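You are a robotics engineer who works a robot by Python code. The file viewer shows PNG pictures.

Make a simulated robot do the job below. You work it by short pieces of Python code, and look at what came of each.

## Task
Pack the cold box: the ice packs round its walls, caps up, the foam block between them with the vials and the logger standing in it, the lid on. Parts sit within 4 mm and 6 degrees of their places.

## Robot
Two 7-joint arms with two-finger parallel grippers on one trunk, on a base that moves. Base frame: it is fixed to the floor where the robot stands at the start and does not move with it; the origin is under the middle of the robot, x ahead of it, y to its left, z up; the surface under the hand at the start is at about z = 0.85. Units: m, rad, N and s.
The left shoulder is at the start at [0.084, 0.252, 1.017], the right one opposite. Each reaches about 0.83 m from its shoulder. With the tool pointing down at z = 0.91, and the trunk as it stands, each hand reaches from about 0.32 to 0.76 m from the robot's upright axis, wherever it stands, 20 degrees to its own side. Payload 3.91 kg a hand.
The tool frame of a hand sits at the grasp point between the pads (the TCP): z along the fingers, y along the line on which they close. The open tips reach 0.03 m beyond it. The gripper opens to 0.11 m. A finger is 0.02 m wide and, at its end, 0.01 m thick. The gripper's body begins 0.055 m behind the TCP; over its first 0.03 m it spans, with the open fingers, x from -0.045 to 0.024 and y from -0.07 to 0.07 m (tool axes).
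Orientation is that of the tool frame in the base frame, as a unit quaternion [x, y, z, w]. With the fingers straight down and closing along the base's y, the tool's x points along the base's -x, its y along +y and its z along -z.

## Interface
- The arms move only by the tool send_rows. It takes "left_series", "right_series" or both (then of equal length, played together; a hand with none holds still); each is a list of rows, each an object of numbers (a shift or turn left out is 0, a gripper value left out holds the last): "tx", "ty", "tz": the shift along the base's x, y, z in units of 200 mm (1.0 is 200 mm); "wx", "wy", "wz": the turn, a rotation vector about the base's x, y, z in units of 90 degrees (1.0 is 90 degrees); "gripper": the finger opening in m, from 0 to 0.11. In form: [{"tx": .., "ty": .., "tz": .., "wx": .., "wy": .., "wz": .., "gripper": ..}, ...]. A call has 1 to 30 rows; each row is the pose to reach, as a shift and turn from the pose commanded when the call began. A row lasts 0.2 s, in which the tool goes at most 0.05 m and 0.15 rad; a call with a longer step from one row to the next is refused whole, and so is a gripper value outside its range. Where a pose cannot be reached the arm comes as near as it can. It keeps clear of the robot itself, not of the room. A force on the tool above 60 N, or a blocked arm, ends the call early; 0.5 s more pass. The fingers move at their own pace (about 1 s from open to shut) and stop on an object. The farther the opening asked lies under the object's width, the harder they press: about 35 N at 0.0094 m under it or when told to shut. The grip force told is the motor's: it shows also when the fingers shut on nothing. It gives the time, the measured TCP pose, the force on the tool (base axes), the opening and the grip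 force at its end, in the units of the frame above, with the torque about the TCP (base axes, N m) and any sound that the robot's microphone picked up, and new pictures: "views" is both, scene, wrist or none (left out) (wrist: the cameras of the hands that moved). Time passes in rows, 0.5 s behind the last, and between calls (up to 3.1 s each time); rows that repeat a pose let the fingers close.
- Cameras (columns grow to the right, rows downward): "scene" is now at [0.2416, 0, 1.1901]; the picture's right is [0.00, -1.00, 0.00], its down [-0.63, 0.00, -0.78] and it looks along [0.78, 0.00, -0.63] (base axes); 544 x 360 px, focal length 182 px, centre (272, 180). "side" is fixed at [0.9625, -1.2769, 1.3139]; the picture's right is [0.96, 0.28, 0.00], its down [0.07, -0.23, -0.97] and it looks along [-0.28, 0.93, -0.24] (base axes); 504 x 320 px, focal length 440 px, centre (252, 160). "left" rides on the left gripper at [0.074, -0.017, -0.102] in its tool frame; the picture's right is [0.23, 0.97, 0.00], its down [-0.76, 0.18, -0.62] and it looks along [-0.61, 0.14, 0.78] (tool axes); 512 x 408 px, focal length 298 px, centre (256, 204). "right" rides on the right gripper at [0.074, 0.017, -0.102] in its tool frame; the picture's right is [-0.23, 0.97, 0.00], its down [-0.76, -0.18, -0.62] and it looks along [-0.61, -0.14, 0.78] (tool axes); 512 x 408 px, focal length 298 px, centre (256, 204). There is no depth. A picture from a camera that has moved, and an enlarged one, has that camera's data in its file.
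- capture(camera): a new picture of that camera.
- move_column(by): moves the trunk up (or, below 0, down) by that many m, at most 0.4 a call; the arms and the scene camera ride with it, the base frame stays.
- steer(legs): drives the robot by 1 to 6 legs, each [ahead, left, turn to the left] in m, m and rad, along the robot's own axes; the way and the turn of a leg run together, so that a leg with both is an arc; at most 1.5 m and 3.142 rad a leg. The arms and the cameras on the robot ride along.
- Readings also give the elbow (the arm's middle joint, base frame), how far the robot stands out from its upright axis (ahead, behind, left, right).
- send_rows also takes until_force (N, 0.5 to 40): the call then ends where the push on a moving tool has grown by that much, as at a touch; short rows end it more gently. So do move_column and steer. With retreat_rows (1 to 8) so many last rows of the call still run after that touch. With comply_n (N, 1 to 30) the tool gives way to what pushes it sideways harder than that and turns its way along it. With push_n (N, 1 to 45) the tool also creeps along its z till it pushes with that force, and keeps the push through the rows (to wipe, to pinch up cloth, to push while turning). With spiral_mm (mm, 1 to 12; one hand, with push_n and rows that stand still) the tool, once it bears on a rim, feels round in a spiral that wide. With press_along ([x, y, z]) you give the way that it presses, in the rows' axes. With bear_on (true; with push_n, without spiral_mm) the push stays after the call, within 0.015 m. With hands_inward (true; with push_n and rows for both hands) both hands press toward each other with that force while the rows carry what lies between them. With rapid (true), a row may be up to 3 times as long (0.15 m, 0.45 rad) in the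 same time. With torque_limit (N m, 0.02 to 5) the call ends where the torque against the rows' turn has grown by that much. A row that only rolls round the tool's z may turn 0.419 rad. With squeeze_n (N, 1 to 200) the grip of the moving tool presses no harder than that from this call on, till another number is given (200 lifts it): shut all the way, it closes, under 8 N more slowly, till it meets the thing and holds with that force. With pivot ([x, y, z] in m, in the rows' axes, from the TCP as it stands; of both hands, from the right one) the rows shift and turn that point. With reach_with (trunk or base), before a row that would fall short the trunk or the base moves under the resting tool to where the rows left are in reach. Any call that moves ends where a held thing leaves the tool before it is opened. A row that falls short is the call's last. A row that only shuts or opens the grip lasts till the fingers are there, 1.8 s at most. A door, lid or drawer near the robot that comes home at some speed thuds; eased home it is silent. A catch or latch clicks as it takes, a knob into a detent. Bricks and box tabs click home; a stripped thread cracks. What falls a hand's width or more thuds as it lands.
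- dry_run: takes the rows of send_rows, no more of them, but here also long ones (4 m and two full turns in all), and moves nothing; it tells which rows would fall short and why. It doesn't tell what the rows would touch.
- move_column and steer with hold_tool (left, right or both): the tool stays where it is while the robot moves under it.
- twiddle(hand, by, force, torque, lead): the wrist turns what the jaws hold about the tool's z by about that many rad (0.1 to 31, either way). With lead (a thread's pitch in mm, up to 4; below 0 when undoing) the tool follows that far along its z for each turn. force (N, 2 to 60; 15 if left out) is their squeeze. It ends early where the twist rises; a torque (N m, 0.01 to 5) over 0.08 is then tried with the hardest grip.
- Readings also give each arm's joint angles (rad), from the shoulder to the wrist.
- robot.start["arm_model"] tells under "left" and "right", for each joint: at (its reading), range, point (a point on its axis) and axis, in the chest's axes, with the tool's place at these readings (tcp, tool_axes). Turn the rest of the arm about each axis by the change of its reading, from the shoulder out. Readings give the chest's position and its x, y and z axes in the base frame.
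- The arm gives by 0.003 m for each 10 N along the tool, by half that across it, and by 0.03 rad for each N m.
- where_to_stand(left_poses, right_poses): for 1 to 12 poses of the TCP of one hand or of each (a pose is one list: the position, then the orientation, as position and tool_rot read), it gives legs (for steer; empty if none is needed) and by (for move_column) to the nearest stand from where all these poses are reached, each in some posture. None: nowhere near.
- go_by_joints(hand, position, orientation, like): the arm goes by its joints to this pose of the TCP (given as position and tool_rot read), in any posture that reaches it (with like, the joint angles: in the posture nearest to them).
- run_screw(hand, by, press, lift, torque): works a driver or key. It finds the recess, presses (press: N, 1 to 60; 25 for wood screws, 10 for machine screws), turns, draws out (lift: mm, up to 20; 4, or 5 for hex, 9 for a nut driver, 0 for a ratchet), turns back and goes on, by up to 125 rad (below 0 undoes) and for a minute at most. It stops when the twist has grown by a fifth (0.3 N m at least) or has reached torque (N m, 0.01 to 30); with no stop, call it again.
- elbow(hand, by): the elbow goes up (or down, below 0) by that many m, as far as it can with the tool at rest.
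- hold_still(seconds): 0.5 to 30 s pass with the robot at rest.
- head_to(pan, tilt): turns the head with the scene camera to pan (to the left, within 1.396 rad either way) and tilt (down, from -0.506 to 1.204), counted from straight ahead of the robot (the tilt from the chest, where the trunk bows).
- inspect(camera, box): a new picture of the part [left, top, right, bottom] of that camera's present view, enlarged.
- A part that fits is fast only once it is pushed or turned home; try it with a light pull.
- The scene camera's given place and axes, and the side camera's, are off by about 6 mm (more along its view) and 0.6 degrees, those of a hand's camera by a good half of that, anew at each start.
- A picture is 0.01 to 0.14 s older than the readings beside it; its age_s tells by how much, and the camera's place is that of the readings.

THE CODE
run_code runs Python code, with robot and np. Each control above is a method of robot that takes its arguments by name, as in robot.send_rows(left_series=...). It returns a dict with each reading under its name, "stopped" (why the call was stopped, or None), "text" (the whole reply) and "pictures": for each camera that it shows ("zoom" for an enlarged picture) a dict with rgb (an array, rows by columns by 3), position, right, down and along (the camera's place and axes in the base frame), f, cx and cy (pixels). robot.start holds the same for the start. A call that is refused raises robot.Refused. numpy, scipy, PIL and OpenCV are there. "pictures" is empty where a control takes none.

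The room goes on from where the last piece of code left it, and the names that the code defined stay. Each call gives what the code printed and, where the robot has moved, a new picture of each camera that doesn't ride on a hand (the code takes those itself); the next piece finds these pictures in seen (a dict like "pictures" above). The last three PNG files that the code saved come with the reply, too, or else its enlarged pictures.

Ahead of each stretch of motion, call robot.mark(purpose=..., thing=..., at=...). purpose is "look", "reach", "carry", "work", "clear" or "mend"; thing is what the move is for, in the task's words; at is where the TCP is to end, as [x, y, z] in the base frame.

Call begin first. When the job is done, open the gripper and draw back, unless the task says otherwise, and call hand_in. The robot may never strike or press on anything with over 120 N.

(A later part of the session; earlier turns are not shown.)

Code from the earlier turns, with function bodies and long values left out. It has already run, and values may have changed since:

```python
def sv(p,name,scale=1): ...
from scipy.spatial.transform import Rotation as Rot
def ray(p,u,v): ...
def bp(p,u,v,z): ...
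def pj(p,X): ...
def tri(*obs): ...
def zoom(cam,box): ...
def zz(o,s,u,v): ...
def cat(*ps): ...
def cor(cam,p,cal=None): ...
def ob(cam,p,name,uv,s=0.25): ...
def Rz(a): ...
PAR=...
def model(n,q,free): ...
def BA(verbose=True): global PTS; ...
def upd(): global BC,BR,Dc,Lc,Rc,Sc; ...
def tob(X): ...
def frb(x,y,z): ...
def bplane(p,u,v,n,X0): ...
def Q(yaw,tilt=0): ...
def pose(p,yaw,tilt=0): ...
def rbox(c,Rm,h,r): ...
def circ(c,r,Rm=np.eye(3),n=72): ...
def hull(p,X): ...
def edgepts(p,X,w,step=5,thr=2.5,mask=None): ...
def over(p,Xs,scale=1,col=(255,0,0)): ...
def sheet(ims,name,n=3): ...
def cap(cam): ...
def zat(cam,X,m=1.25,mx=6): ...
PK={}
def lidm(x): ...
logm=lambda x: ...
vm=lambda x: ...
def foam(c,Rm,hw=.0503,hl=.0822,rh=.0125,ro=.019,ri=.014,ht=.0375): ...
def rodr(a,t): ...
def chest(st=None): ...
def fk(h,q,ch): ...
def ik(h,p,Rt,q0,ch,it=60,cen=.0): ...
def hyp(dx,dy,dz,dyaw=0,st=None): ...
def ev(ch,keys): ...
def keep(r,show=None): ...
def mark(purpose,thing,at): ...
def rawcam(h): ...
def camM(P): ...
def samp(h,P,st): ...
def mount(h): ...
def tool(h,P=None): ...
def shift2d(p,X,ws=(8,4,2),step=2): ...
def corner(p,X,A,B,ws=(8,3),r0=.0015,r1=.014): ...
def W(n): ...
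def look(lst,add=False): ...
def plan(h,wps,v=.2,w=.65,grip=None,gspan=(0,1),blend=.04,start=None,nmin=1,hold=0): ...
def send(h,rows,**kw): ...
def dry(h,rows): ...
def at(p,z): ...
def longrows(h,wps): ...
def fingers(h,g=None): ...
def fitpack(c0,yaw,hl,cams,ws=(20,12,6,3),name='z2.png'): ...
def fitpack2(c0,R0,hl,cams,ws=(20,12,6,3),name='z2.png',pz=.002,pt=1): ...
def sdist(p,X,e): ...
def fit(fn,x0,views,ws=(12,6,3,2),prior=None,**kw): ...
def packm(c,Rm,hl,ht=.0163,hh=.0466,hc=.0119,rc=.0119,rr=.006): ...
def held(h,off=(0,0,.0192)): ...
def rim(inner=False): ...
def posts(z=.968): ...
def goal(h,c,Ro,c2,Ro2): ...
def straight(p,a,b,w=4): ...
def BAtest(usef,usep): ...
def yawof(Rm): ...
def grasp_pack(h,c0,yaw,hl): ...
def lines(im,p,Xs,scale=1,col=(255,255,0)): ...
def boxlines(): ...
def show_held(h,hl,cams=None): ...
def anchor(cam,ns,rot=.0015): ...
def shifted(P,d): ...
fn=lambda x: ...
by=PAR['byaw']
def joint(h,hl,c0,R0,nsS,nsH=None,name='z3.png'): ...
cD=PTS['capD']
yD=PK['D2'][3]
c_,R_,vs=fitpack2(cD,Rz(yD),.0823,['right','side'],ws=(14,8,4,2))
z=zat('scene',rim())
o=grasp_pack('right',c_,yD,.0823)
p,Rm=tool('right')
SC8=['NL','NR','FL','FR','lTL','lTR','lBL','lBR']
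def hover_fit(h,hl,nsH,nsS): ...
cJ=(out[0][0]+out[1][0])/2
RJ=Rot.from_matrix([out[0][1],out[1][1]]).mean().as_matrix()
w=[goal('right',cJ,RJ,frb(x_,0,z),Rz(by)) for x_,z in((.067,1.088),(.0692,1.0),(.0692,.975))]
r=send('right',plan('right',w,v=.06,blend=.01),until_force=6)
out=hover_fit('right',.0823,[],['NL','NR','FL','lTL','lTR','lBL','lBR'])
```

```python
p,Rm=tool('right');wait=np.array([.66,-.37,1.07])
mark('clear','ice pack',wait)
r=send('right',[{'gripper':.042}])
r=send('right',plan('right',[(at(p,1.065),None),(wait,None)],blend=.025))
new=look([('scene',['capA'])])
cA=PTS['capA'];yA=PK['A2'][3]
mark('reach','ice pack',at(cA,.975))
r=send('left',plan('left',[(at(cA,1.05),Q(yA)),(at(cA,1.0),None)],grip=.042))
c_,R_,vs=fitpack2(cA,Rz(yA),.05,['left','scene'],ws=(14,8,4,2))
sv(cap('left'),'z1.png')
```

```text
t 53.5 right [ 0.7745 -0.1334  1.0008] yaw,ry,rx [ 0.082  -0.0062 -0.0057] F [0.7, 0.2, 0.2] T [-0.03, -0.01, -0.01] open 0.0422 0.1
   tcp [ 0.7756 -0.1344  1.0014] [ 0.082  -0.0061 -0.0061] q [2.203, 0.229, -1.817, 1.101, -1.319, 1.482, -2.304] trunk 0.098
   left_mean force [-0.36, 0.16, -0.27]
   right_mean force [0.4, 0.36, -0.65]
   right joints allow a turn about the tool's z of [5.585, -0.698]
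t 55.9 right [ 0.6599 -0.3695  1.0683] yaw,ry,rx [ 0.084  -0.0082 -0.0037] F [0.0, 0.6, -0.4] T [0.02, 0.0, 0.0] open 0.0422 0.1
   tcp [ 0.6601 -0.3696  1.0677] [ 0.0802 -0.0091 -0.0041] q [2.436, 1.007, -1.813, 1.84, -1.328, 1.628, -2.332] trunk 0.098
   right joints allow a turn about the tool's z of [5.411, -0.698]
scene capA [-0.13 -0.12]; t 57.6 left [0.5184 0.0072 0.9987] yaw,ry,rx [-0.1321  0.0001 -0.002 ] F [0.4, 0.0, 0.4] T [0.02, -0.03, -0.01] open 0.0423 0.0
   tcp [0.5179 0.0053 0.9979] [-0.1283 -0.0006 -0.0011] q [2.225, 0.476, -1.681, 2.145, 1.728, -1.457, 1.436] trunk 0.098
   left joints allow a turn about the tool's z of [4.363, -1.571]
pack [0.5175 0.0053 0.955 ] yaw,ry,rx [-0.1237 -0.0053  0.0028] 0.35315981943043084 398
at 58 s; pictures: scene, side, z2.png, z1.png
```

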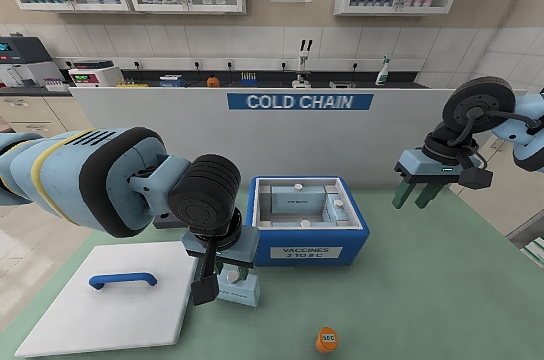

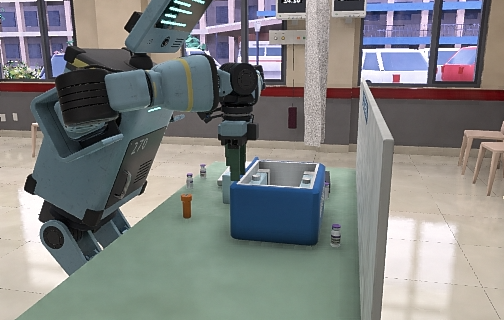

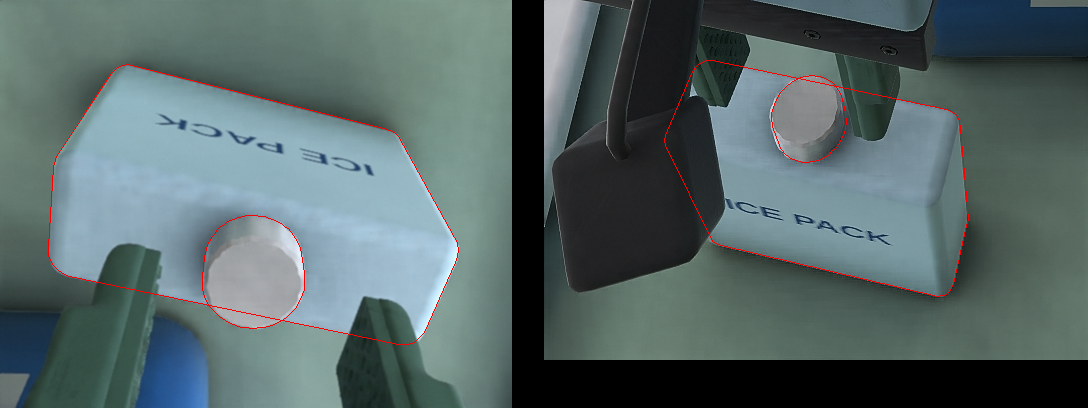

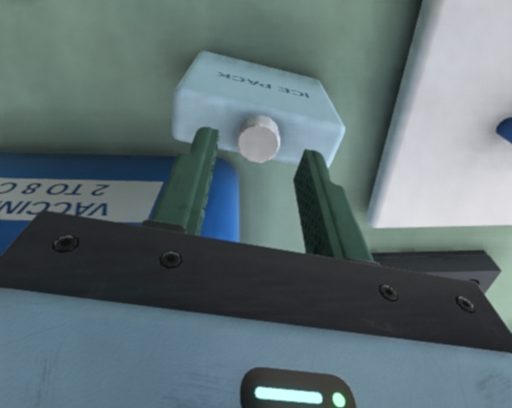

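```python
o=grasp_pack('left',c_,yA,.05)
assert abs(o[0])<.002 and abs(o[1])<.003 and o[2]<.0215
r=send('left',[{'gripper':0.0}])
assert .02<r['left_opening']<.026
p,Rm=tool('left')
mark('carry','ice pack',frb(0,.102,1.0))
r=send('left',plan('left',[(at(p,1.04),None),(at(p,1.148),Q(-.55)),(frb(0,.098,1.148),Q(by-np.pi/2)),(frb(0,.098,1.128),None)],v=.15,blend=[.02,.025,.015]))
out=hover_fit('left',.05,['NL','FL'],['NL','NR','FR','lTL','lTR','lBL','lBR'])
```

```text
pack [0.5174 0.0053 0.955 ] yaw,ry,rx [-0.1229 -0.0065 -0.0001] 0.24738498331812764 250
t 58.9 left [0.5162 0.0086 0.9753] yaw,ry,rx [-0.1201  0.0001 -0.002 ] F [0.2, 0.3, 0.1] T [0.02, -0.01, -0.01] open 0.0423 0.1
   tcp [0.5152 0.0067 0.9753] [-0.1174 -0.0018 -0.0016] q [2.183, 0.473, -1.712, 2.15, 1.669, -1.433, 1.457] trunk 0.098
   left joints allow a turn about the tool's z of [4.363, -1.571]
pack [0.5144 0.0066 0.9549] yaw,ry,rx [-0.1225 -0.0063 -0.0001] 0.26989387037074675 232
in tool [ 0.0008 -0.0001  0.0204]
t 59.6 left [0.5162 0.0086 0.9752] yaw,ry,rx [-0.1201  0.0001 -0.002 ] F [0.7, 0.4, 0.5] T [0.0, 0.01, -0.02] open 0.0231 34.7
   tcp [0.5152 0.0068 0.9752] [-0.1174 -0.0019 -0.0018] q [2.183, 0.473, -1.712, 2.15, 1.669, -1.433, 1.457] trunk 0.098
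   left_mean force [0.01, 0.13, -0.01]
   right_mean force [-0.14, -0.17, -0.16]
   left joints allow a turn about the tool's z of [4.363, -1.571]
t 63.2 left [ 0.7034 -0.0421  1.1297] yaw,ry,rx [-1.4944 -0.0069  0.0045] F [-0.1, 0.1, -2.7] T [0.01, 0.02, -0.03] open 0.0231 34.8
   tcp [ 0.7036 -0.0426  1.1298] [-1.4968 -0.0059  0.0038] q [2.299, 0.096, -1.508, 1.136, 1.792, -1.772, -0.508] trunk 0.098
   left joints allow a turn about the tool's z of [2.443, -3.84]
pack [ 0.7037 -0.0419  1.1096] yaw,ry,rx [-1.5023 -0.0077  0.0006] 0.27465865263170564 224
in tool [ 0.0006 -0.      0.0202] box top [0.0034 0.0989 1.1096] bottom [0.0042 0.0989 1.0046] yaw -1.5812935231752265
left NL [ 1.68 -1.1 ]; left FL [ 1.65 -0.87]; 
 left shift [-0.0008 -0.0008  0.0002 -0.0004  0.0005  0.    ] res [-0.02  0.02 -0.01 -0.  ]
scene NL [-0.09 -0.17]; scene NR [ 0.05 -0.19]; scene FR [-0.01 -0.21]; scene lTL [-0.17  0.02]; scene lTR [ 0.02 -0.04]; scene lBL [-0.15  0.02]; scene lBR [ 0.01 -0.02]; 
 scene shift [ 0.0003 -0.0002 -0.0006  0.0001  0.0001 -0.0002] res [-0.04  0.09 -0.02  0.08 -0.01  0.08  0.07 -0.08 -0.02 -0.03  0.06 -0.06 -0.01 -0.03]
['left', 'scene', 'side'] 0.352220794941033 top [0.0024 0.098  1.1097] bottom [0.0034 0.098  1.0027] yaw -1.5795963261495787
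['scene', 'side'] 0.3914576142943247 top [0.0023 0.0974 1.1097] bottom [0.0034 0.0981 1.0027] yaw -1.5836825406202166
at 63 s; pictures: scene, side, z2.png, z1.png, z3.png
```

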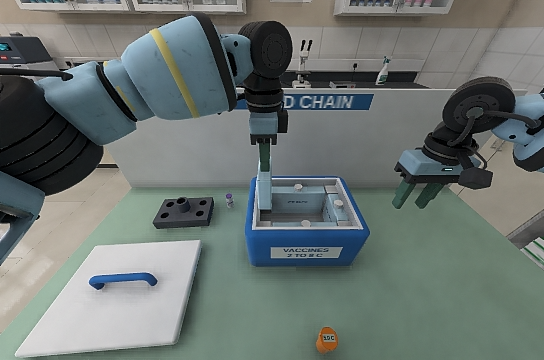

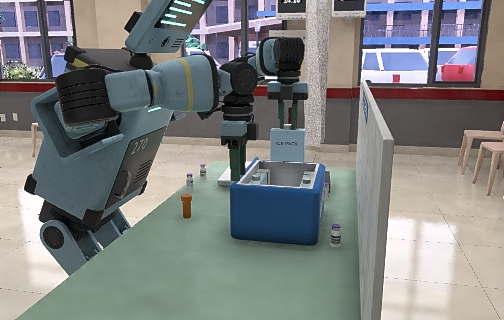

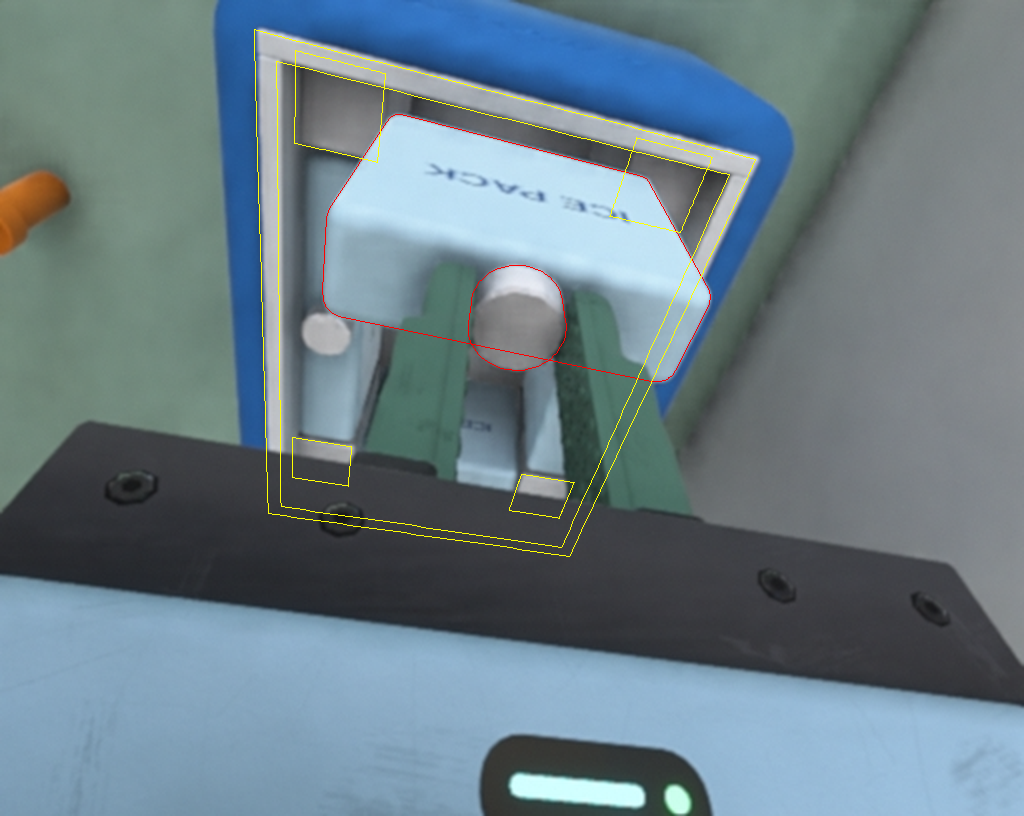

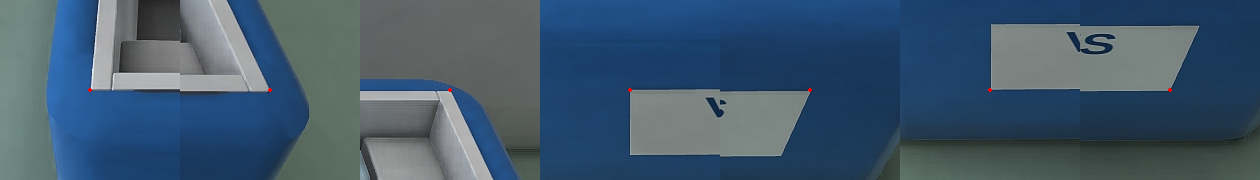

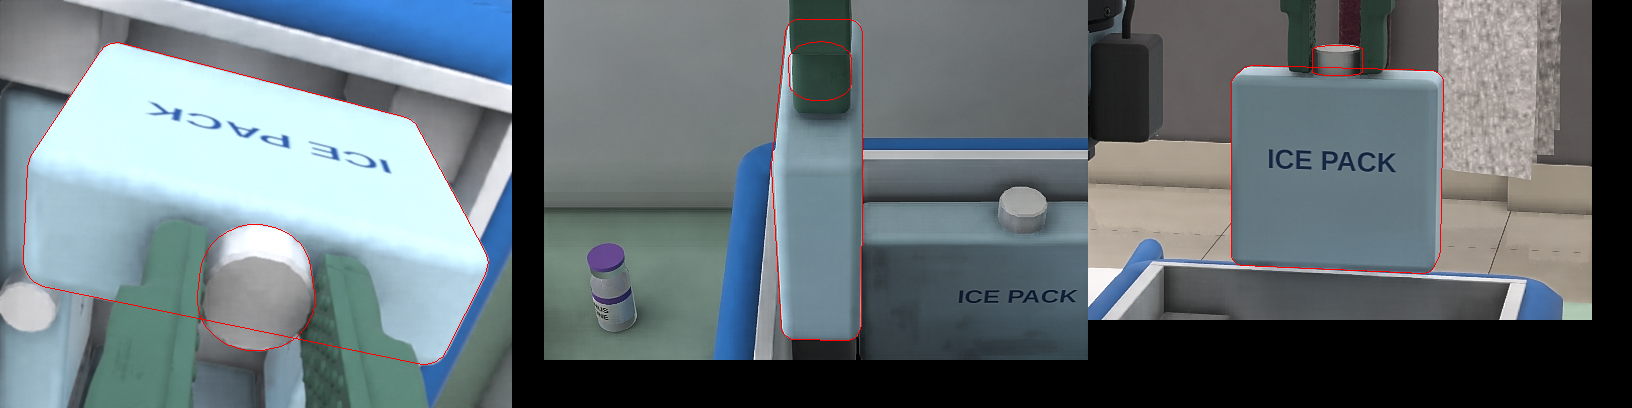

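```python
cJ,RJ=out[0]
w=[goal('left',cJ,RJ,frb(0,y_,z),Rz(by-np.pi/2)) for y_,z in((.099,1.09),(.1015,1.0),(.1015,.975))]
mark('carry','ice pack',w[-1][0])
r=send('left',plan('left',w,v=.06,blend=.008),until_force=4.5)
out=hover_fit('left',.05,[],['NL','NR','FR','lTL','lTR','lBL','lBR'])
z=zat('scene',rim());lines(over(z,[],2),z,boxlines(),2).save('z1.png')
```

```text
STOPPED: stopped in row 13 (left hand): the force on the tool changed by as much as was asked; the commanded pose now lies on the row's line, as far along as the tool got
t 69.4 left [ 0.701  -0.0386  1.0021] yaw,ry,rx [-1.4902  0.0044  0.0041] F [-0.6, -0.3, -1.6] T [0.01, -0.01, -0.01] open 0.0231 35.1
   tcp [ 0.7001 -0.0397  1.0009] [-1.4855  0.003   0.0036] q [2.115, 0.157, -1.62, 1.295, 1.682, -1.574, -0.435] trunk 0.098
   left joints allow a turn about the tool's z of [2.443, -3.491]
   stopped in row 13 (left hand) the force on the tool changed by as much as was asked; the commanded pose now lies on the row's line, as far along as the tool got
pack [ 0.6998 -0.0391  0.9807] yaw,ry,rx [-1.4638 -0.0031  0.036 ] 0.4659110158562214 98
in tool [ 0.0005 -0.0002  0.0201] box top [-0.0003  0.102   0.9807] bottom [0.0004 0.1058 0.8758] yaw -1.5429807424600568
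scene NL [-0.11 -0.12]; scene NR [-0.   -0.15]; scene FR [-0.   -0.15]; scene lTL [-0.17  0.02]; scene lTR [-0.02  0.1 ]; scene lBL [-0.15  0.  ]; scene lBR [ 0.01 -0.02]; 
 scene shift [ 0.0003 -0.0002 -0.0005 -0.      0.0001  0.    ] res [-0.02  0.07 -0.    0.1  -0.02  0.06  0.06 -0.05 -0.   -0.13  0.04 -0.02 -0.04  0.  ]
['left', 'scene', 'side'] 0.4291292573120309 top [-0.0002  0.1016  0.9806] bottom [0.0003 0.1062 0.8737] yaw -1.5475084082232518
['scene', 'side'] 0.43222021937369703 top [0.0002 0.1008 0.9808] bottom [-0.      0.1016  0.8738] yaw -1.557363994673993
at 69 s; pictures: scene, side, z2.png, z3.png, z1.png
```

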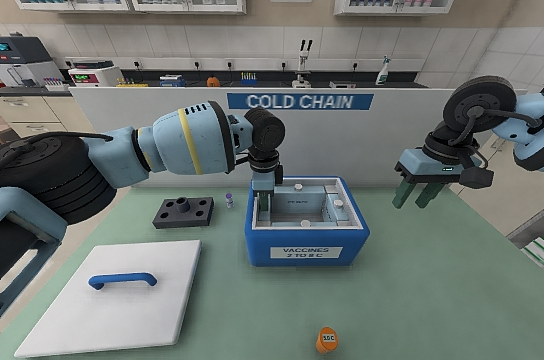

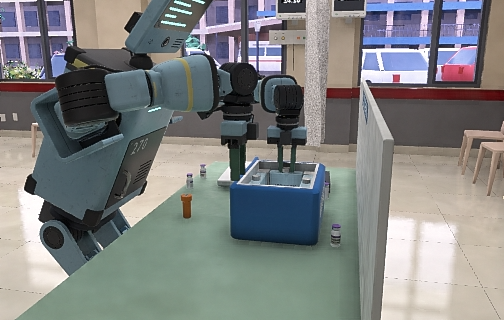

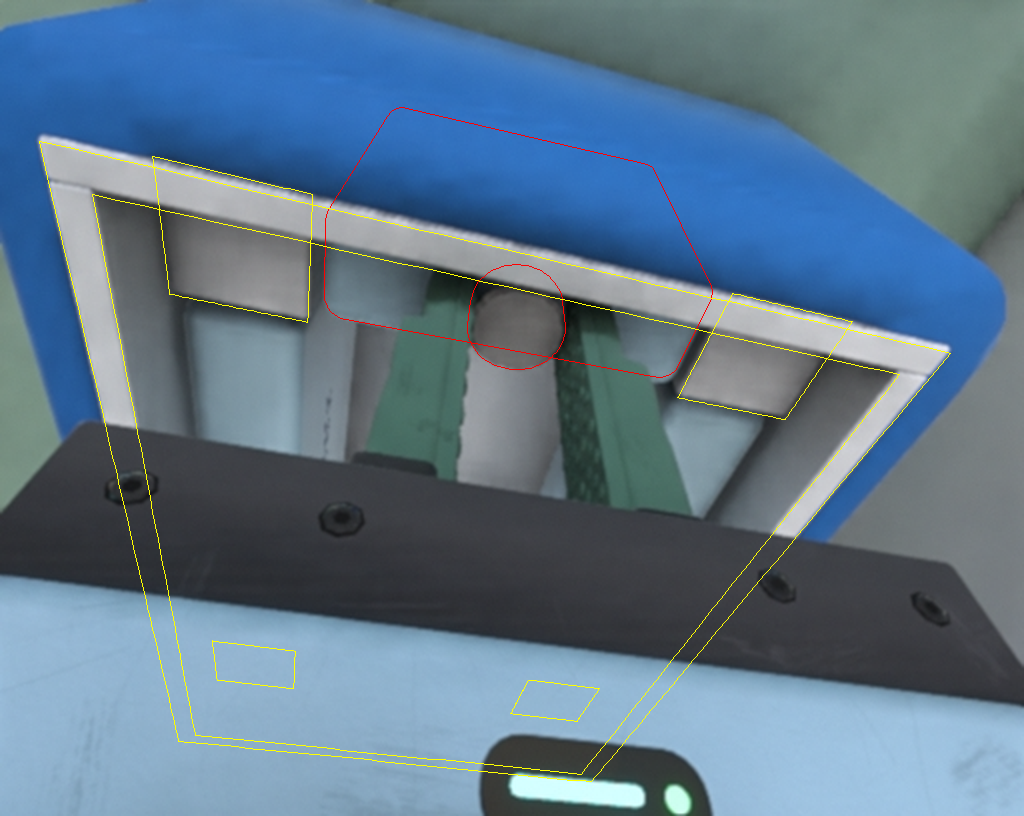

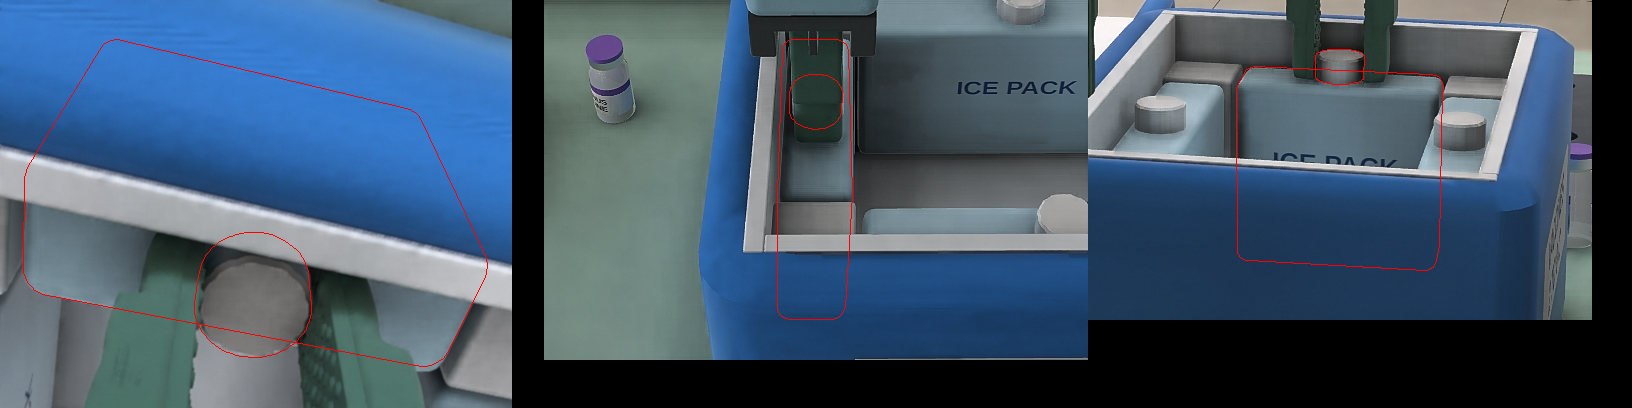

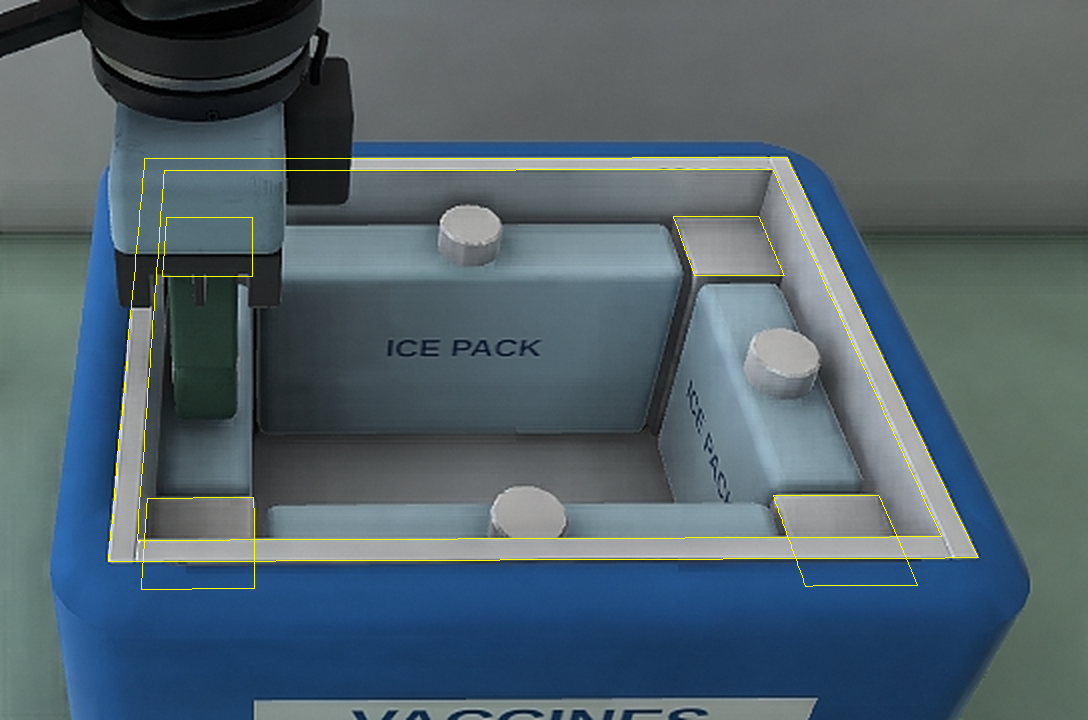

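```python
p,Rm=tool('left')
new=look([('scene',['fNL','fNR','fFL','fFR','v3'])])
FC=np.array([PAR['fx'],PAR['fy'],PAR['fz']]);yF=PAR['fyaw'];ahead=Rz(.081)@[.07,0,0]
mark('clear','ice pack',at(p,1.06))
r=send('left',[{'gripper':.042}])
mark('reach','foam block',at(FC,.926))
r=send('left',plan('left',[(at(p,1.06),None),(at(FC-ahead,1.04),Q(yF))],blend=.025,grip=.058,gspan=(.3,1)))
r=keep(robot.steer(legs=[[.07,0,0]]),['left','right']);print(r['robot x, y, heading'],r['chest position'])
sv(cap('left'),'z1.png',2)
```

```text
scene fNL [-0.17 -0.12]; scene fNR [-0.11 -0.06]; scene fFL [-0.15 -0.08]; scene fFR [-0.11  0.01]; scene v3 [-0.07  0.01]; t 69.9 left [ 0.701  -0.0386  1.0022] yaw,ry,rx [-1.4902  0.0044  0.0041] F [-0.3, 0.1, -0.9] T [0.0, 0.02, -0.04] open 0.0422 0.1
   tcp [ 0.7001 -0.0397  1.001 ] [-1.4855  0.0028  0.0033] q [2.115, 0.157, -1.62, 1.295, 1.681, -1.574, -0.435] trunk 0.098
   left_mean force [0.02, -0.33, -0.59]
   right_mean force [0.08, -0.2, 0.04]
   left joints allow a turn about the tool's z of [2.443, -3.491]
t 73.6 left [0.6773 0.2277 1.0389] yaw,ry,rx [ 0.1381 -0.0023 -0.0039] F [0.9, 0.2, 0.3] T [0.01, 0.0, 0.03] open 0.058 0.1
   tcp [0.6769 0.2267 1.0407] [ 0.1427 -0.0029 -0.0041] q [2.224, 0.808, -1.66, 1.588, 1.723, -1.632, 0.84] trunk 0.098
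   left joints allow a turn about the tool's z of [3.84, -2.094]
t 74.9 left [0.7467 0.2327 1.0396] yaw,ry,rx [ 0.1381 -0.0003 -0.004 ] F [-0.1, 0.3, 0.2] T [0.02, 0.02, 0.01] open 0.058 0.0
t 74.9 right [ 0.7322 -0.3627  1.0687] yaw,ry,rx [ 0.084  -0.0062 -0.0057] F [-0.3, -0.6, -0.8] T [-0.01, 0.0, -0.03] open 0.0422 0.1
[0.2251, -0.0828, 0.084] [0.2681, -0.0843, 1.1641]
at 75 s; pictures: scene, side, z1.png
```

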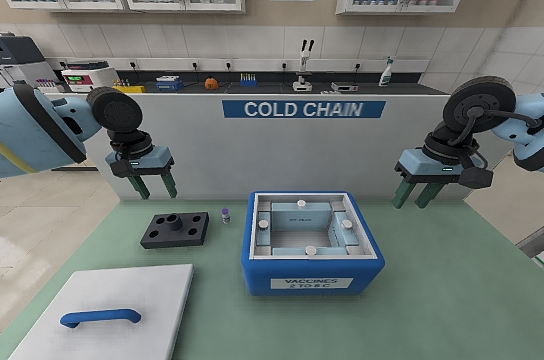

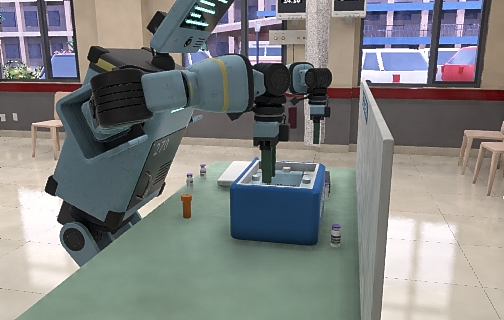

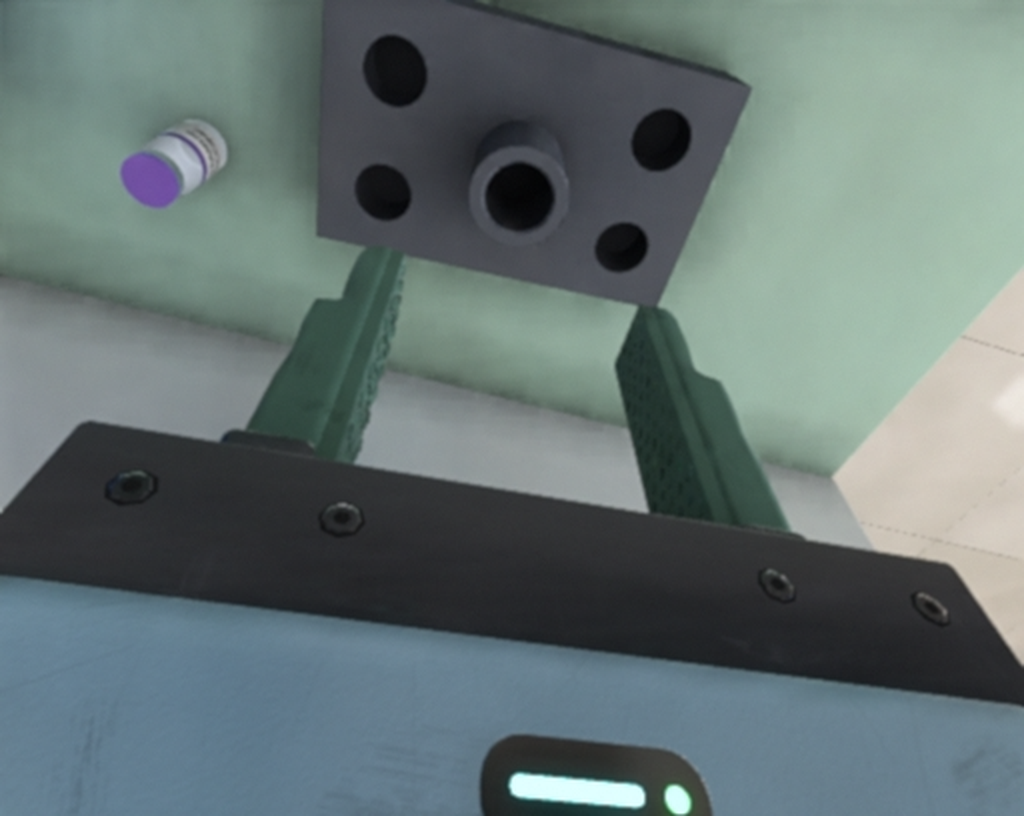

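```python
def foam(c,Rm,hw=.0508,hl=.0824,rh=.0124,ro=.0189,ri=.0128,ht=.0376,hx=.024,hy=.055):
    c=np.array(c)
    d={'top':np.array([[a*hw,b*hl,0] for a in(1,-1) for b in(1,-1)])@Rm.T+c,'to':circ(c+Rm[:,2]*ht,ro,Rm),'ti':circ(c+Rm[:,2]*ht,ri,Rm)}
    for i,(a,b) in enumerate([(1,1),(1,-1),(-1,1),(-1,-1)]): d['h%d'%i]=circ(c+Rm@np.array([a*hx,b*hy,0]),rh,Rm)
    return d
dS=anchor('scene',SC8+['fNL','fNR','fFL','fFR'])
fn=lambda x:foam(x[:3],Rz(x[3]),*x[4:])
x0=[*FC,yF,*foam.__defaults__];M=fn(x0);allM=np.vstack(list(M.values()))
vs=[(zat('left',allM,1.05),list(M))]+[(zat('left',M[k],1.8),[k]) for k in('h0','h1','h2','h3','ti','to')]
x,e,m=fit(fn,x0,vs,ws=(16,8,4,2),step=3,prior=[1,1,1,1,1,1e-6,1,1,1,1,1,1]);print('foam',x,e);xF=x
sheet([over(p,fn(x).values()) for p,_ in vs[:6]],'z1.png')
z=shifted(zat('scene',rim(),1.1),dS);Ms=[]
for n,(a,b,yy,hl) in {'A':(0,.1015,-np.pi/2,.05),'B':(0,-.1015,-np.pi/2,.05),'C':(-.069,0,0,.0823),'D':(.069,0,0,.0823)}.items():
    f=lambda x:packm(frb(x[0],x[1],.9808),Rz(by+yy+x[2]),hl)
    x,e,m=fit(f,[a,b,0],[(z,['b','c'])],ws=(4,2),step=3);print(n,x,e);Ms+=list(f(x).values())
over(z,Ms,2).save('z2.png');sv(z,'z3.png',2)
```

```text
scene NL [-0.08 -0.25]; scene NR [-0.02 -0.23]; scene FL [-0.06 -0.31]; scene FR [-0.02 -0.15]; scene lTL [-0.15 -0.17]; scene lTR [-0.03 -0.15]; scene lBL [-0.17 -0.14]; scene lBR [-0.07 -0.08]; scene fNL [-0.06 -0.25]; scene fNR [-0.02 -0.1 ]; scene fFL [-0.04 -0.14]; scene fFR [-0.01 -0.04]; 
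 scene shift [-0.0002 -0.0003 -0.0004  0.      0.      0.0003] res [-0.02  0.04 -0.02  0.06  0.01  0.15  0.01  0.    0.05 -0.02 -0.03 -0.01  0.08 -0.02  0.02 -0.06 -0.01  0.06 -0.05 -0.06 -0.   -0.02 -0.03 -0.1 ]
foam [0.7465 0.2341 0.8834 0.1487 0.0533 0.0824 0.0124 0.0188 0.0129 0.0367 0.0239 0.0546] 0.3089761073711088
A [0.0005 0.1015 0.0105] 0.434615734428224
B [ 0.0004 -0.1013  0.0096] 0.2426992651286639
C [-0.0693 -0.0011  0.0004] 0.22641880967407246
D [ 0.0686  0.0001 -0.0022] 0.22939636475351222
at 75 s; pictures: z1.png, z2.png, z3.png
```

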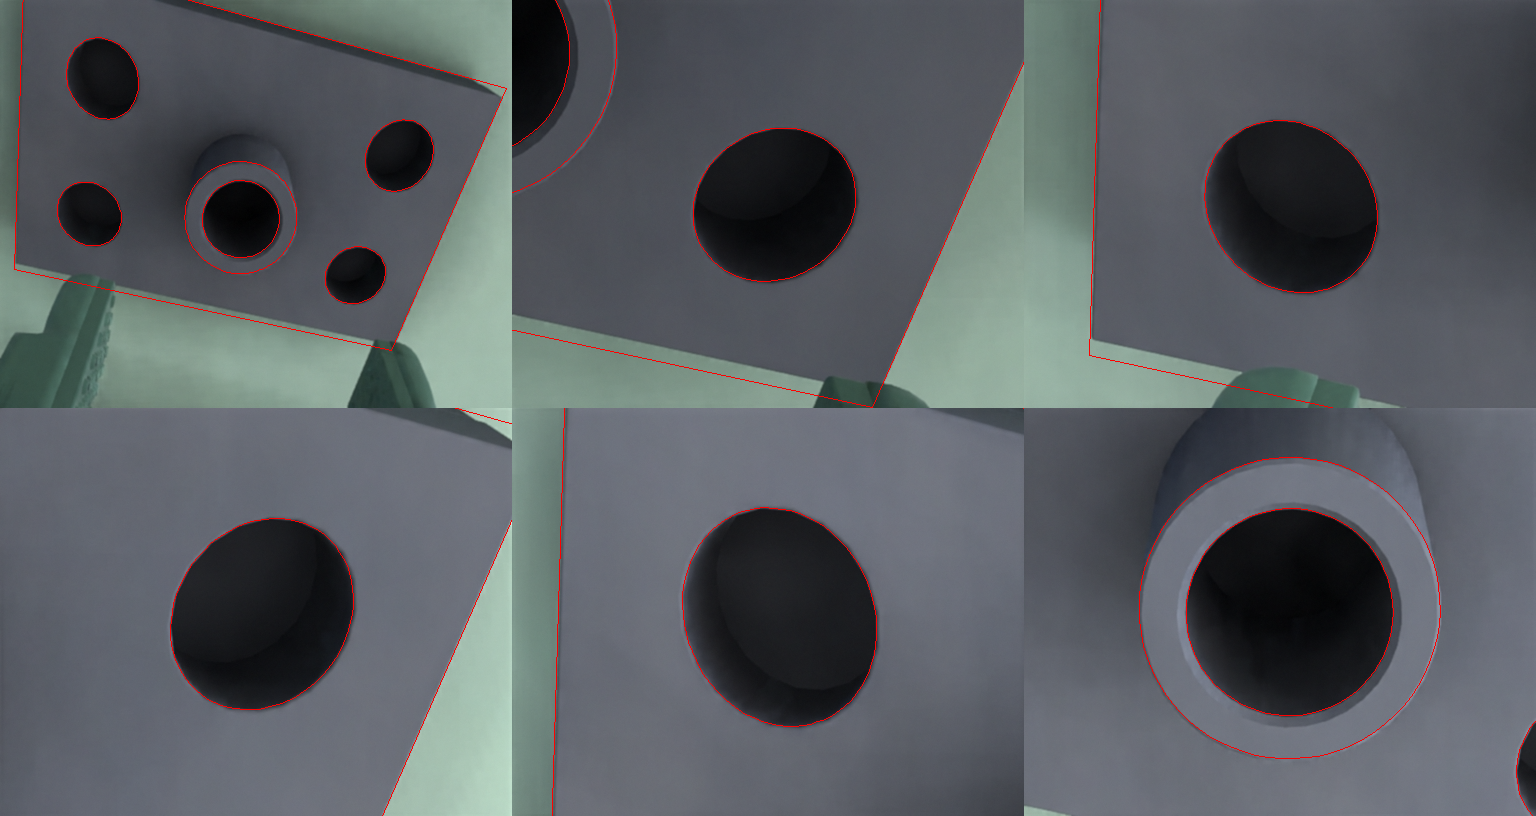

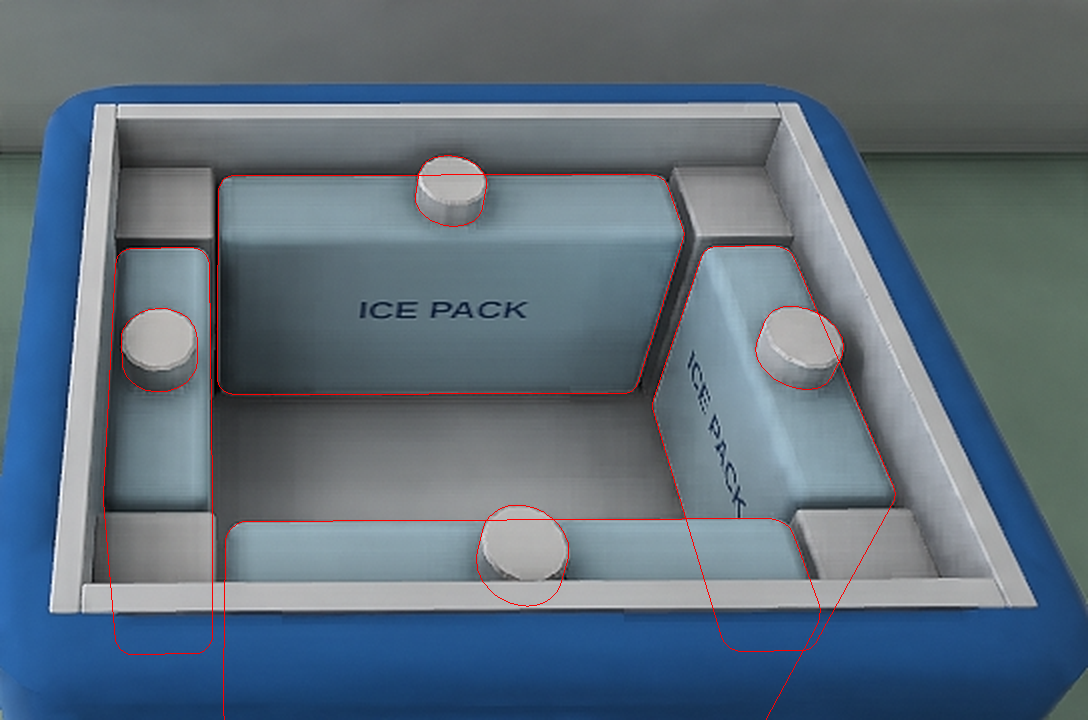

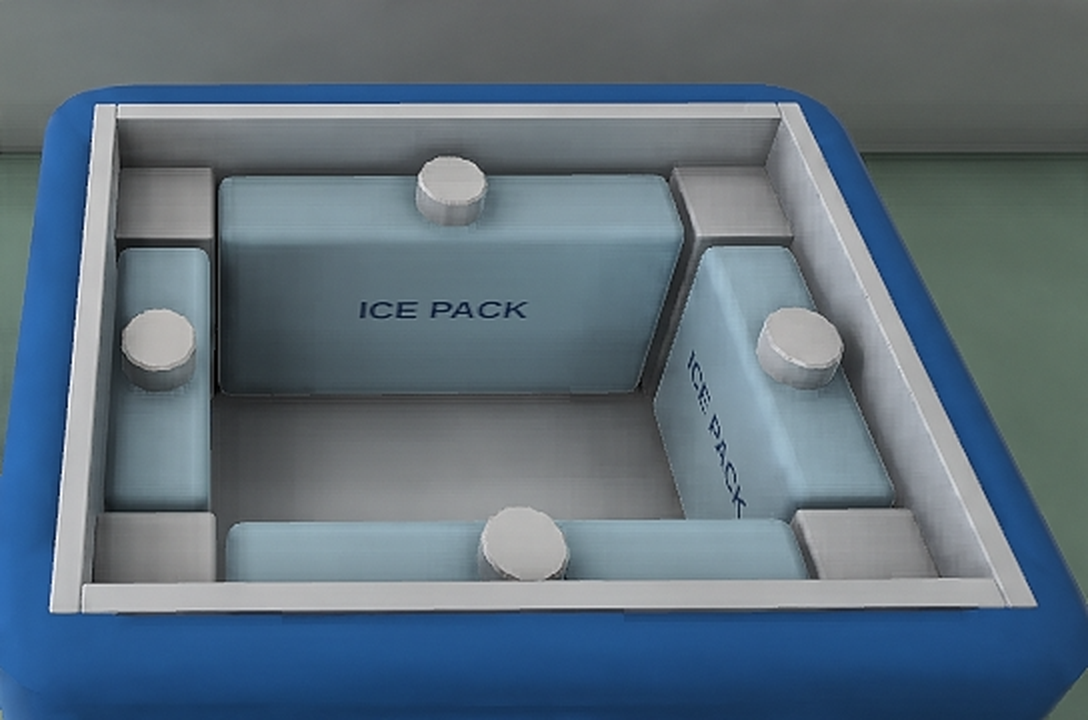

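```python
foam.__defaults__=(.0506,.0824,.0124,.0188,.0129,.0367,.0239,.0546)
FK=['to','ti','h0','h1','h2','h3']
def fitfoam(c0,R0,views,ws=(12,6,3,2),pt=1,pz=1,name='z2.png'):
    fn=lambda x:foam(x[:3],Rot.from_rotvec(x[3:6]).as_matrix()@R0);x0=[*c0,0,0,0];allM=np.vstack(list(fn(x0).values()))
    vs=[(shifted(zat(k,allM,1.1),np.zeros(6) if d is None else d),ns) for k,d,ns in views]
    x,e,m=fit(fn,x0,vs,ws=ws,step=3,prior=[1,1,pz,pt,pt,1]);Ro=Rot.from_rotvec(x[3:6]).as_matrix()@R0
    print('foam',x[:3],'box',tob(x[:3]),'yaw-by',yawof(Ro)-PAR['byaw'],'up',Ro[:,2],e,m);sheet([over(p,fn(x).values(),1.5) for p,_ in vs],name);return x[:3],Ro
cF=xF[:3];yF=xF[3]
mark('reach','foam block',cF+[0,0,.043])
r=send('left',plan('left',[(cF+[0,0,.09],Q(yF)),(cF+[0,0,.043],None)],v=.12,blend=.02))
cF,RF=fitfoam(cF,Rz(yF),[('left',None,FK)],pt=1e-4)
p,Rm=tool('left');o=Rm.T@(cF-p);print(o)
assert abs(o[0])<.002 and abs(o[1])<.003
r=send('left',[{'gripper':0.0}],squeeze_n=20)
assert .032<r['left_opening']<.04
mark('carry','foam block',frb(0,0,.952))
r=send('left',plan('left',[(at(p,1.098),None),(frb(0,0,1.098),Q(by)),(frb(0,0,1.063),None)],v=.17,blend=[.04,.015]))
p,Rm=tool('left')
cF,RF=fitfoam(*held('left',(o[0],0,o[2])),[('left',None,FK)])
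P=cap('left');lines(over(P,foam(cF,RF).values(),2),P,boxlines(),2).save('z1.png')
z=zat('scene',np.vstack([rim(),foam(cF,RF)['to']]),1.1);lines(over(z,foam(cF,RF).values(),2),z,boxlines(),2).save('z3.png')
```

```text
t 76.8 left [0.747  0.2348 0.9277] yaw,ry,rx [ 0.1381 -0.0023 -0.0039] F [0.0, 1.4, -0.4] T [0.0, 0.01, -0.01] open 0.058 0.1
   tcp [0.7454 0.234  0.9277] [ 0.1424 -0.0022 -0.0037] q [2.047, 0.817, -1.731, 1.607, 1.593, -1.433, 0.846] trunk 0.098
   left joints allow a turn about the tool's z of [3.84, -2.094]
foam [0.7461 0.2336 0.8826] box [0.0674 0.3702 0.8826] yaw-by 0.06667991280006573 up [ 0. -0.  1.] 0.2777431228346643 332
[-0.0006 -0.0004  0.0451]
t 78.2 left [0.7471 0.2347 0.9276] yaw,ry,rx [ 0.1381 -0.0021 -0.0019] F [-0.2, 0.3, 0.1] T [0.02, -0.02, 0.0] open 0.0371 20.3
   tcp [0.7454 0.234  0.9276] [ 0.1425 -0.0023 -0.0024] q [2.047, 0.817, -1.731, 1.607, 1.592, -1.433, 0.848] trunk 0.098
   left_mean force [0.12, -0.25, 0.05]
   right_mean force [0.37, 0.03, -0.04]
   left joints allow a turn about the tool's z of [3.84, -2.094]
t 82.5 left [ 0.7094 -0.1415  1.0626] yaw,ry,rx [0.084  0.0021 0.0019] F [-0.2, -0.4, -1.6] T [-0.02, 0.01, 0.03] open 0.0371 20.2
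   tcp [ 0.7101 -0.1421  1.0623] [0.0864 0.0021 0.0016] q [2.269, -0.072, -1.614, 1.265, 1.84, -1.592, 1.335] trunk 0.098
   left joints allow a turn about the tool's z of [4.363, -1.745]
foam [ 0.7105 -0.142   1.0176] box [ 0.0023 -0.0013  1.0176] yaw-by 0.010405338793279678 up [ 0.0055 -0.004   1.    ] 0.2960842896101781 385
at 82 s; pictures: scene, side, z2.png, z1.png, z3.png
```

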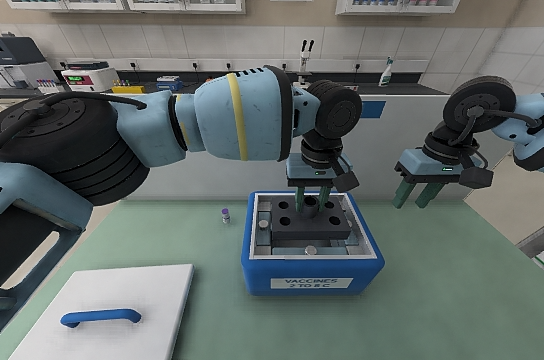

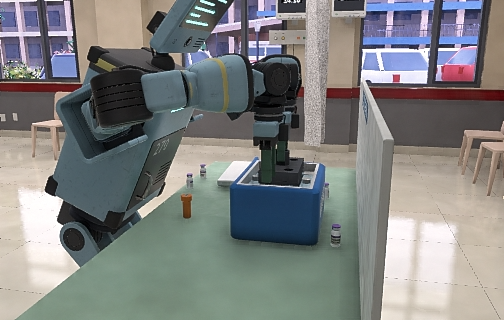

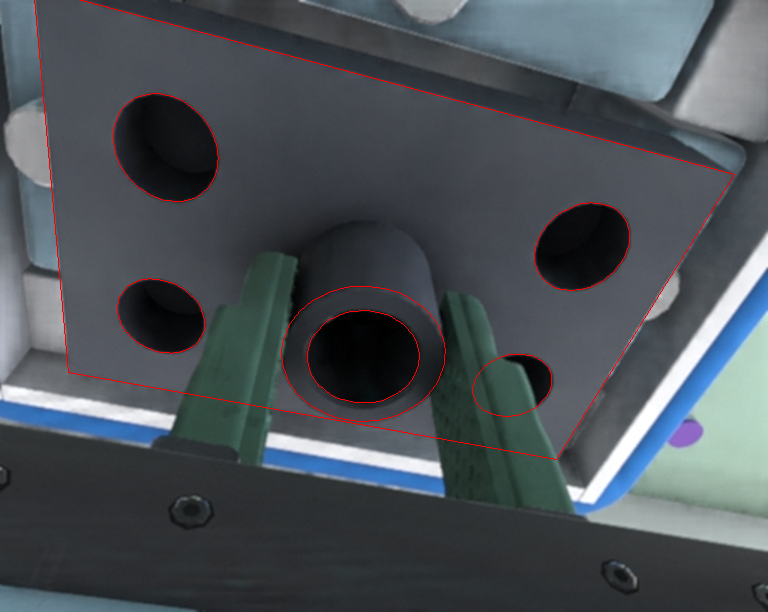

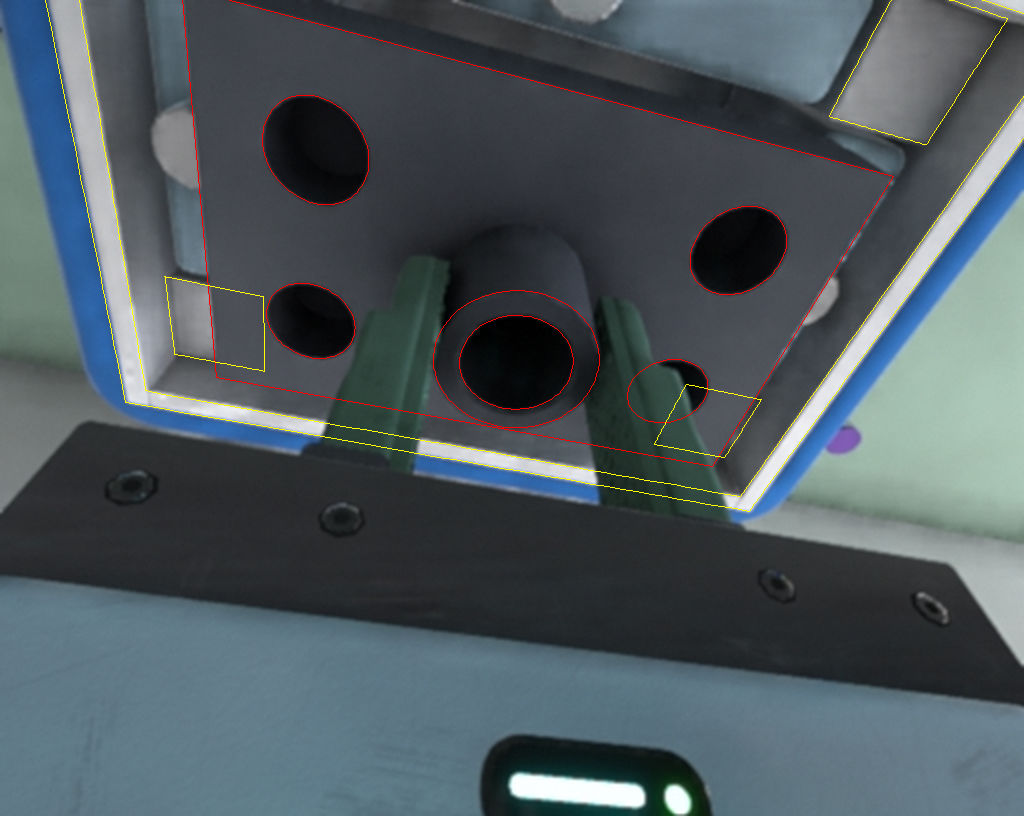

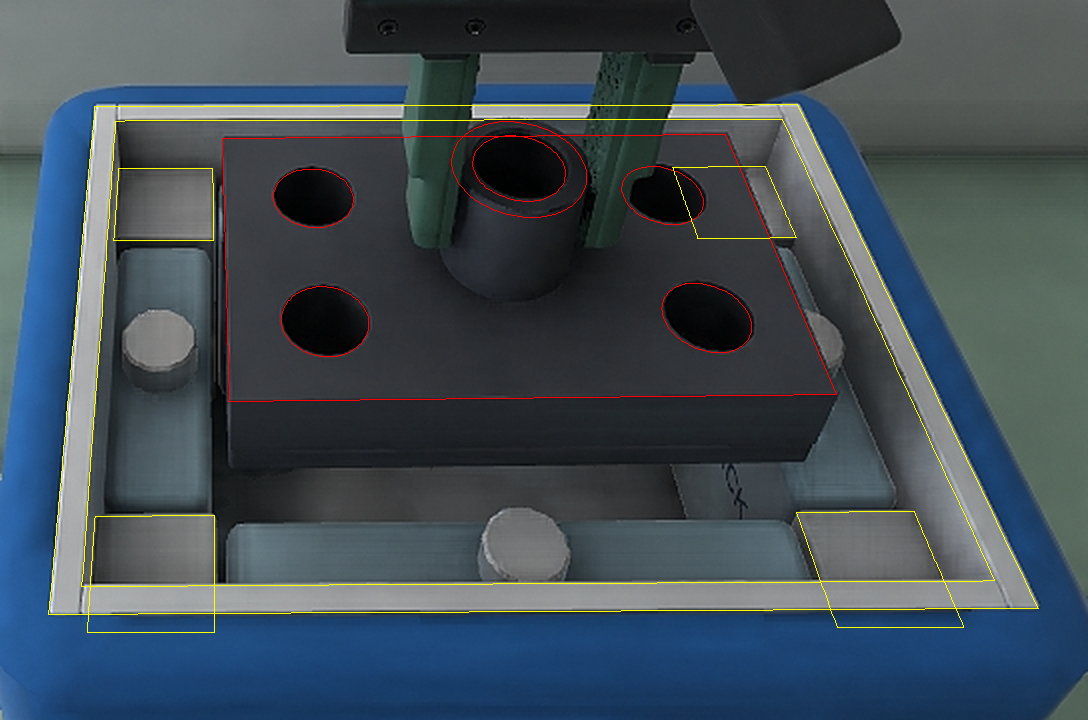

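```python
def anch(h,ns):
    corner.__defaults__=((20,8,3),.002,.013)
    try: return anchor(h,ns)
    finally: corner.__defaults__=((8,3),.0015,.014)
dL=anch('left',['FR','FL']);dS=anchor('scene',SC8)
c1,R1=fitfoam(cF,RF,[('left',dL,FK)])
c2,R2=fitfoam(cF,RF,[('left',dL,FK),('scene',dS,FK+['top'])],ws=(6,3,2))
assert np.linalg.norm(c1-c2)<.0012
w=[goal('left',c2,R2,frb(-.0003,0,z),Rz(by)) for z in(1.010,.904)]
mark('carry','foam block',w[-1][0])
r=send('left',plan('left',w,v=.05,blend=.004),until_force=4)
dS=anchor('scene',['NL','NR','FL','lTL','lTR','lBL','lBR'])
cF,RF=fitfoam(*held('left',(o[0],0,o[2])),[('left',None,FK)])
P=cap('left');lines(over(P,foam(cF,RF).values(),2),P,boxlines(),2).save('z1.png')
z=shifted(zat('scene',np.vstack([rim(),foam(cF,RF)['to']]),1.1),dS);lines(over(z,foam(cF,RF).values(),2),z,boxlines(),2).save('z2.png')
```

```text
left FR [ 0.87 -0.42]; left FL [ 0.11 -0.11]; 
 left shift [-0.0001 -0.0003  0.0005 -0.0007 -0.0002  0.0005] res [-0.02  0.05  0.02 -0.05]
scene NL [ 0.04 -0.17]; scene NR [ 0.28 -0.04]; scene FL [-0.   -0.21]; scene FR [ 0.13 -0.17]; scene lTL [-0.02  0.02]; scene lTR [ 0.14 -0.02]; scene lBL [0. 0.]; scene lBR [ 0.15 -0.04]; 
 scene shift [ 0.0003  0.     -0.0007 -0.      0.0002  0.0002] res [-0.04  0.08 -0.06 -0.02  0.02  0.06  0.    0.03  0.05 -0.07  0.03 -0.01  0.03 -0.04 -0.01  0.02]
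foam [ 0.7105 -0.1423  1.018 ] box [ 0.0022 -0.0017  1.018 ] yaw-by 0.011321810874775351 up [ 0.0056 -0.0042  1.    ] 0.29235680319919766 375
foam [ 0.7104 -0.1422  1.0182] box [ 0.0022 -0.0016  1.0182] yaw-by 0.010671086475043168 up [ 0.0028 -0.0041  1.    ] 0.27677094693473236 1051
STOPPED: stopped in row 14 (left hand): the force on the tool changed by as much as was asked; the commanded pose now lies on the row's line, as far along as the tool got
t 87.8 left [ 0.706  -0.1397  0.9525] yaw,ry,rx [ 0.07   -0.0001 -0.002 ] F [-0.1, -0.1, 1.4] T [-0.07, -0.05, 0.04] open 0.0371 20.2
   tcp [ 0.7052 -0.1406  0.9511] [0.0712 0.0014 0.0008] q [2.103, -0.058, -1.728, 1.342, 1.7, -1.433, 1.37] trunk 0.098
   left joints allow a turn about the tool's z of [4.363, -1.571]
   stopped in row 14 (left hand) the force on the tool changed by as much as was asked; the commanded pose now lies on the row's line, as far along as the tool got
scene NL [-0.09 -0.15]; scene NR [ 0.08 -0.17]; scene FL [ 0.97 -0.36]; scene lTL [-0.15  0.02]; scene lTR [ 0.08 -0.04]; scene lBL [-0.17  0.  ]; scene lBR [0.01 0.02]; 
 scene shift [ 0.0001 -0.0001 -0.0005 -0.0003  0.0001  0.0009] res [ 0.04 -0.01  0.03  0.14 -0.95  0.2   0.1  -0.13 -0.02  0.02  0.12 -0.1   0.03 -0.04]
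foam [ 0.7056 -0.1405  0.9063] box [-0.0025  0.0005  0.9063] yaw-by -0.005234643331297167 up [ 0.0057 -0.0022  1.    ] 0.2582268538825616 379
at 88 s; pictures: scene, side, z1.png, z2.png
```

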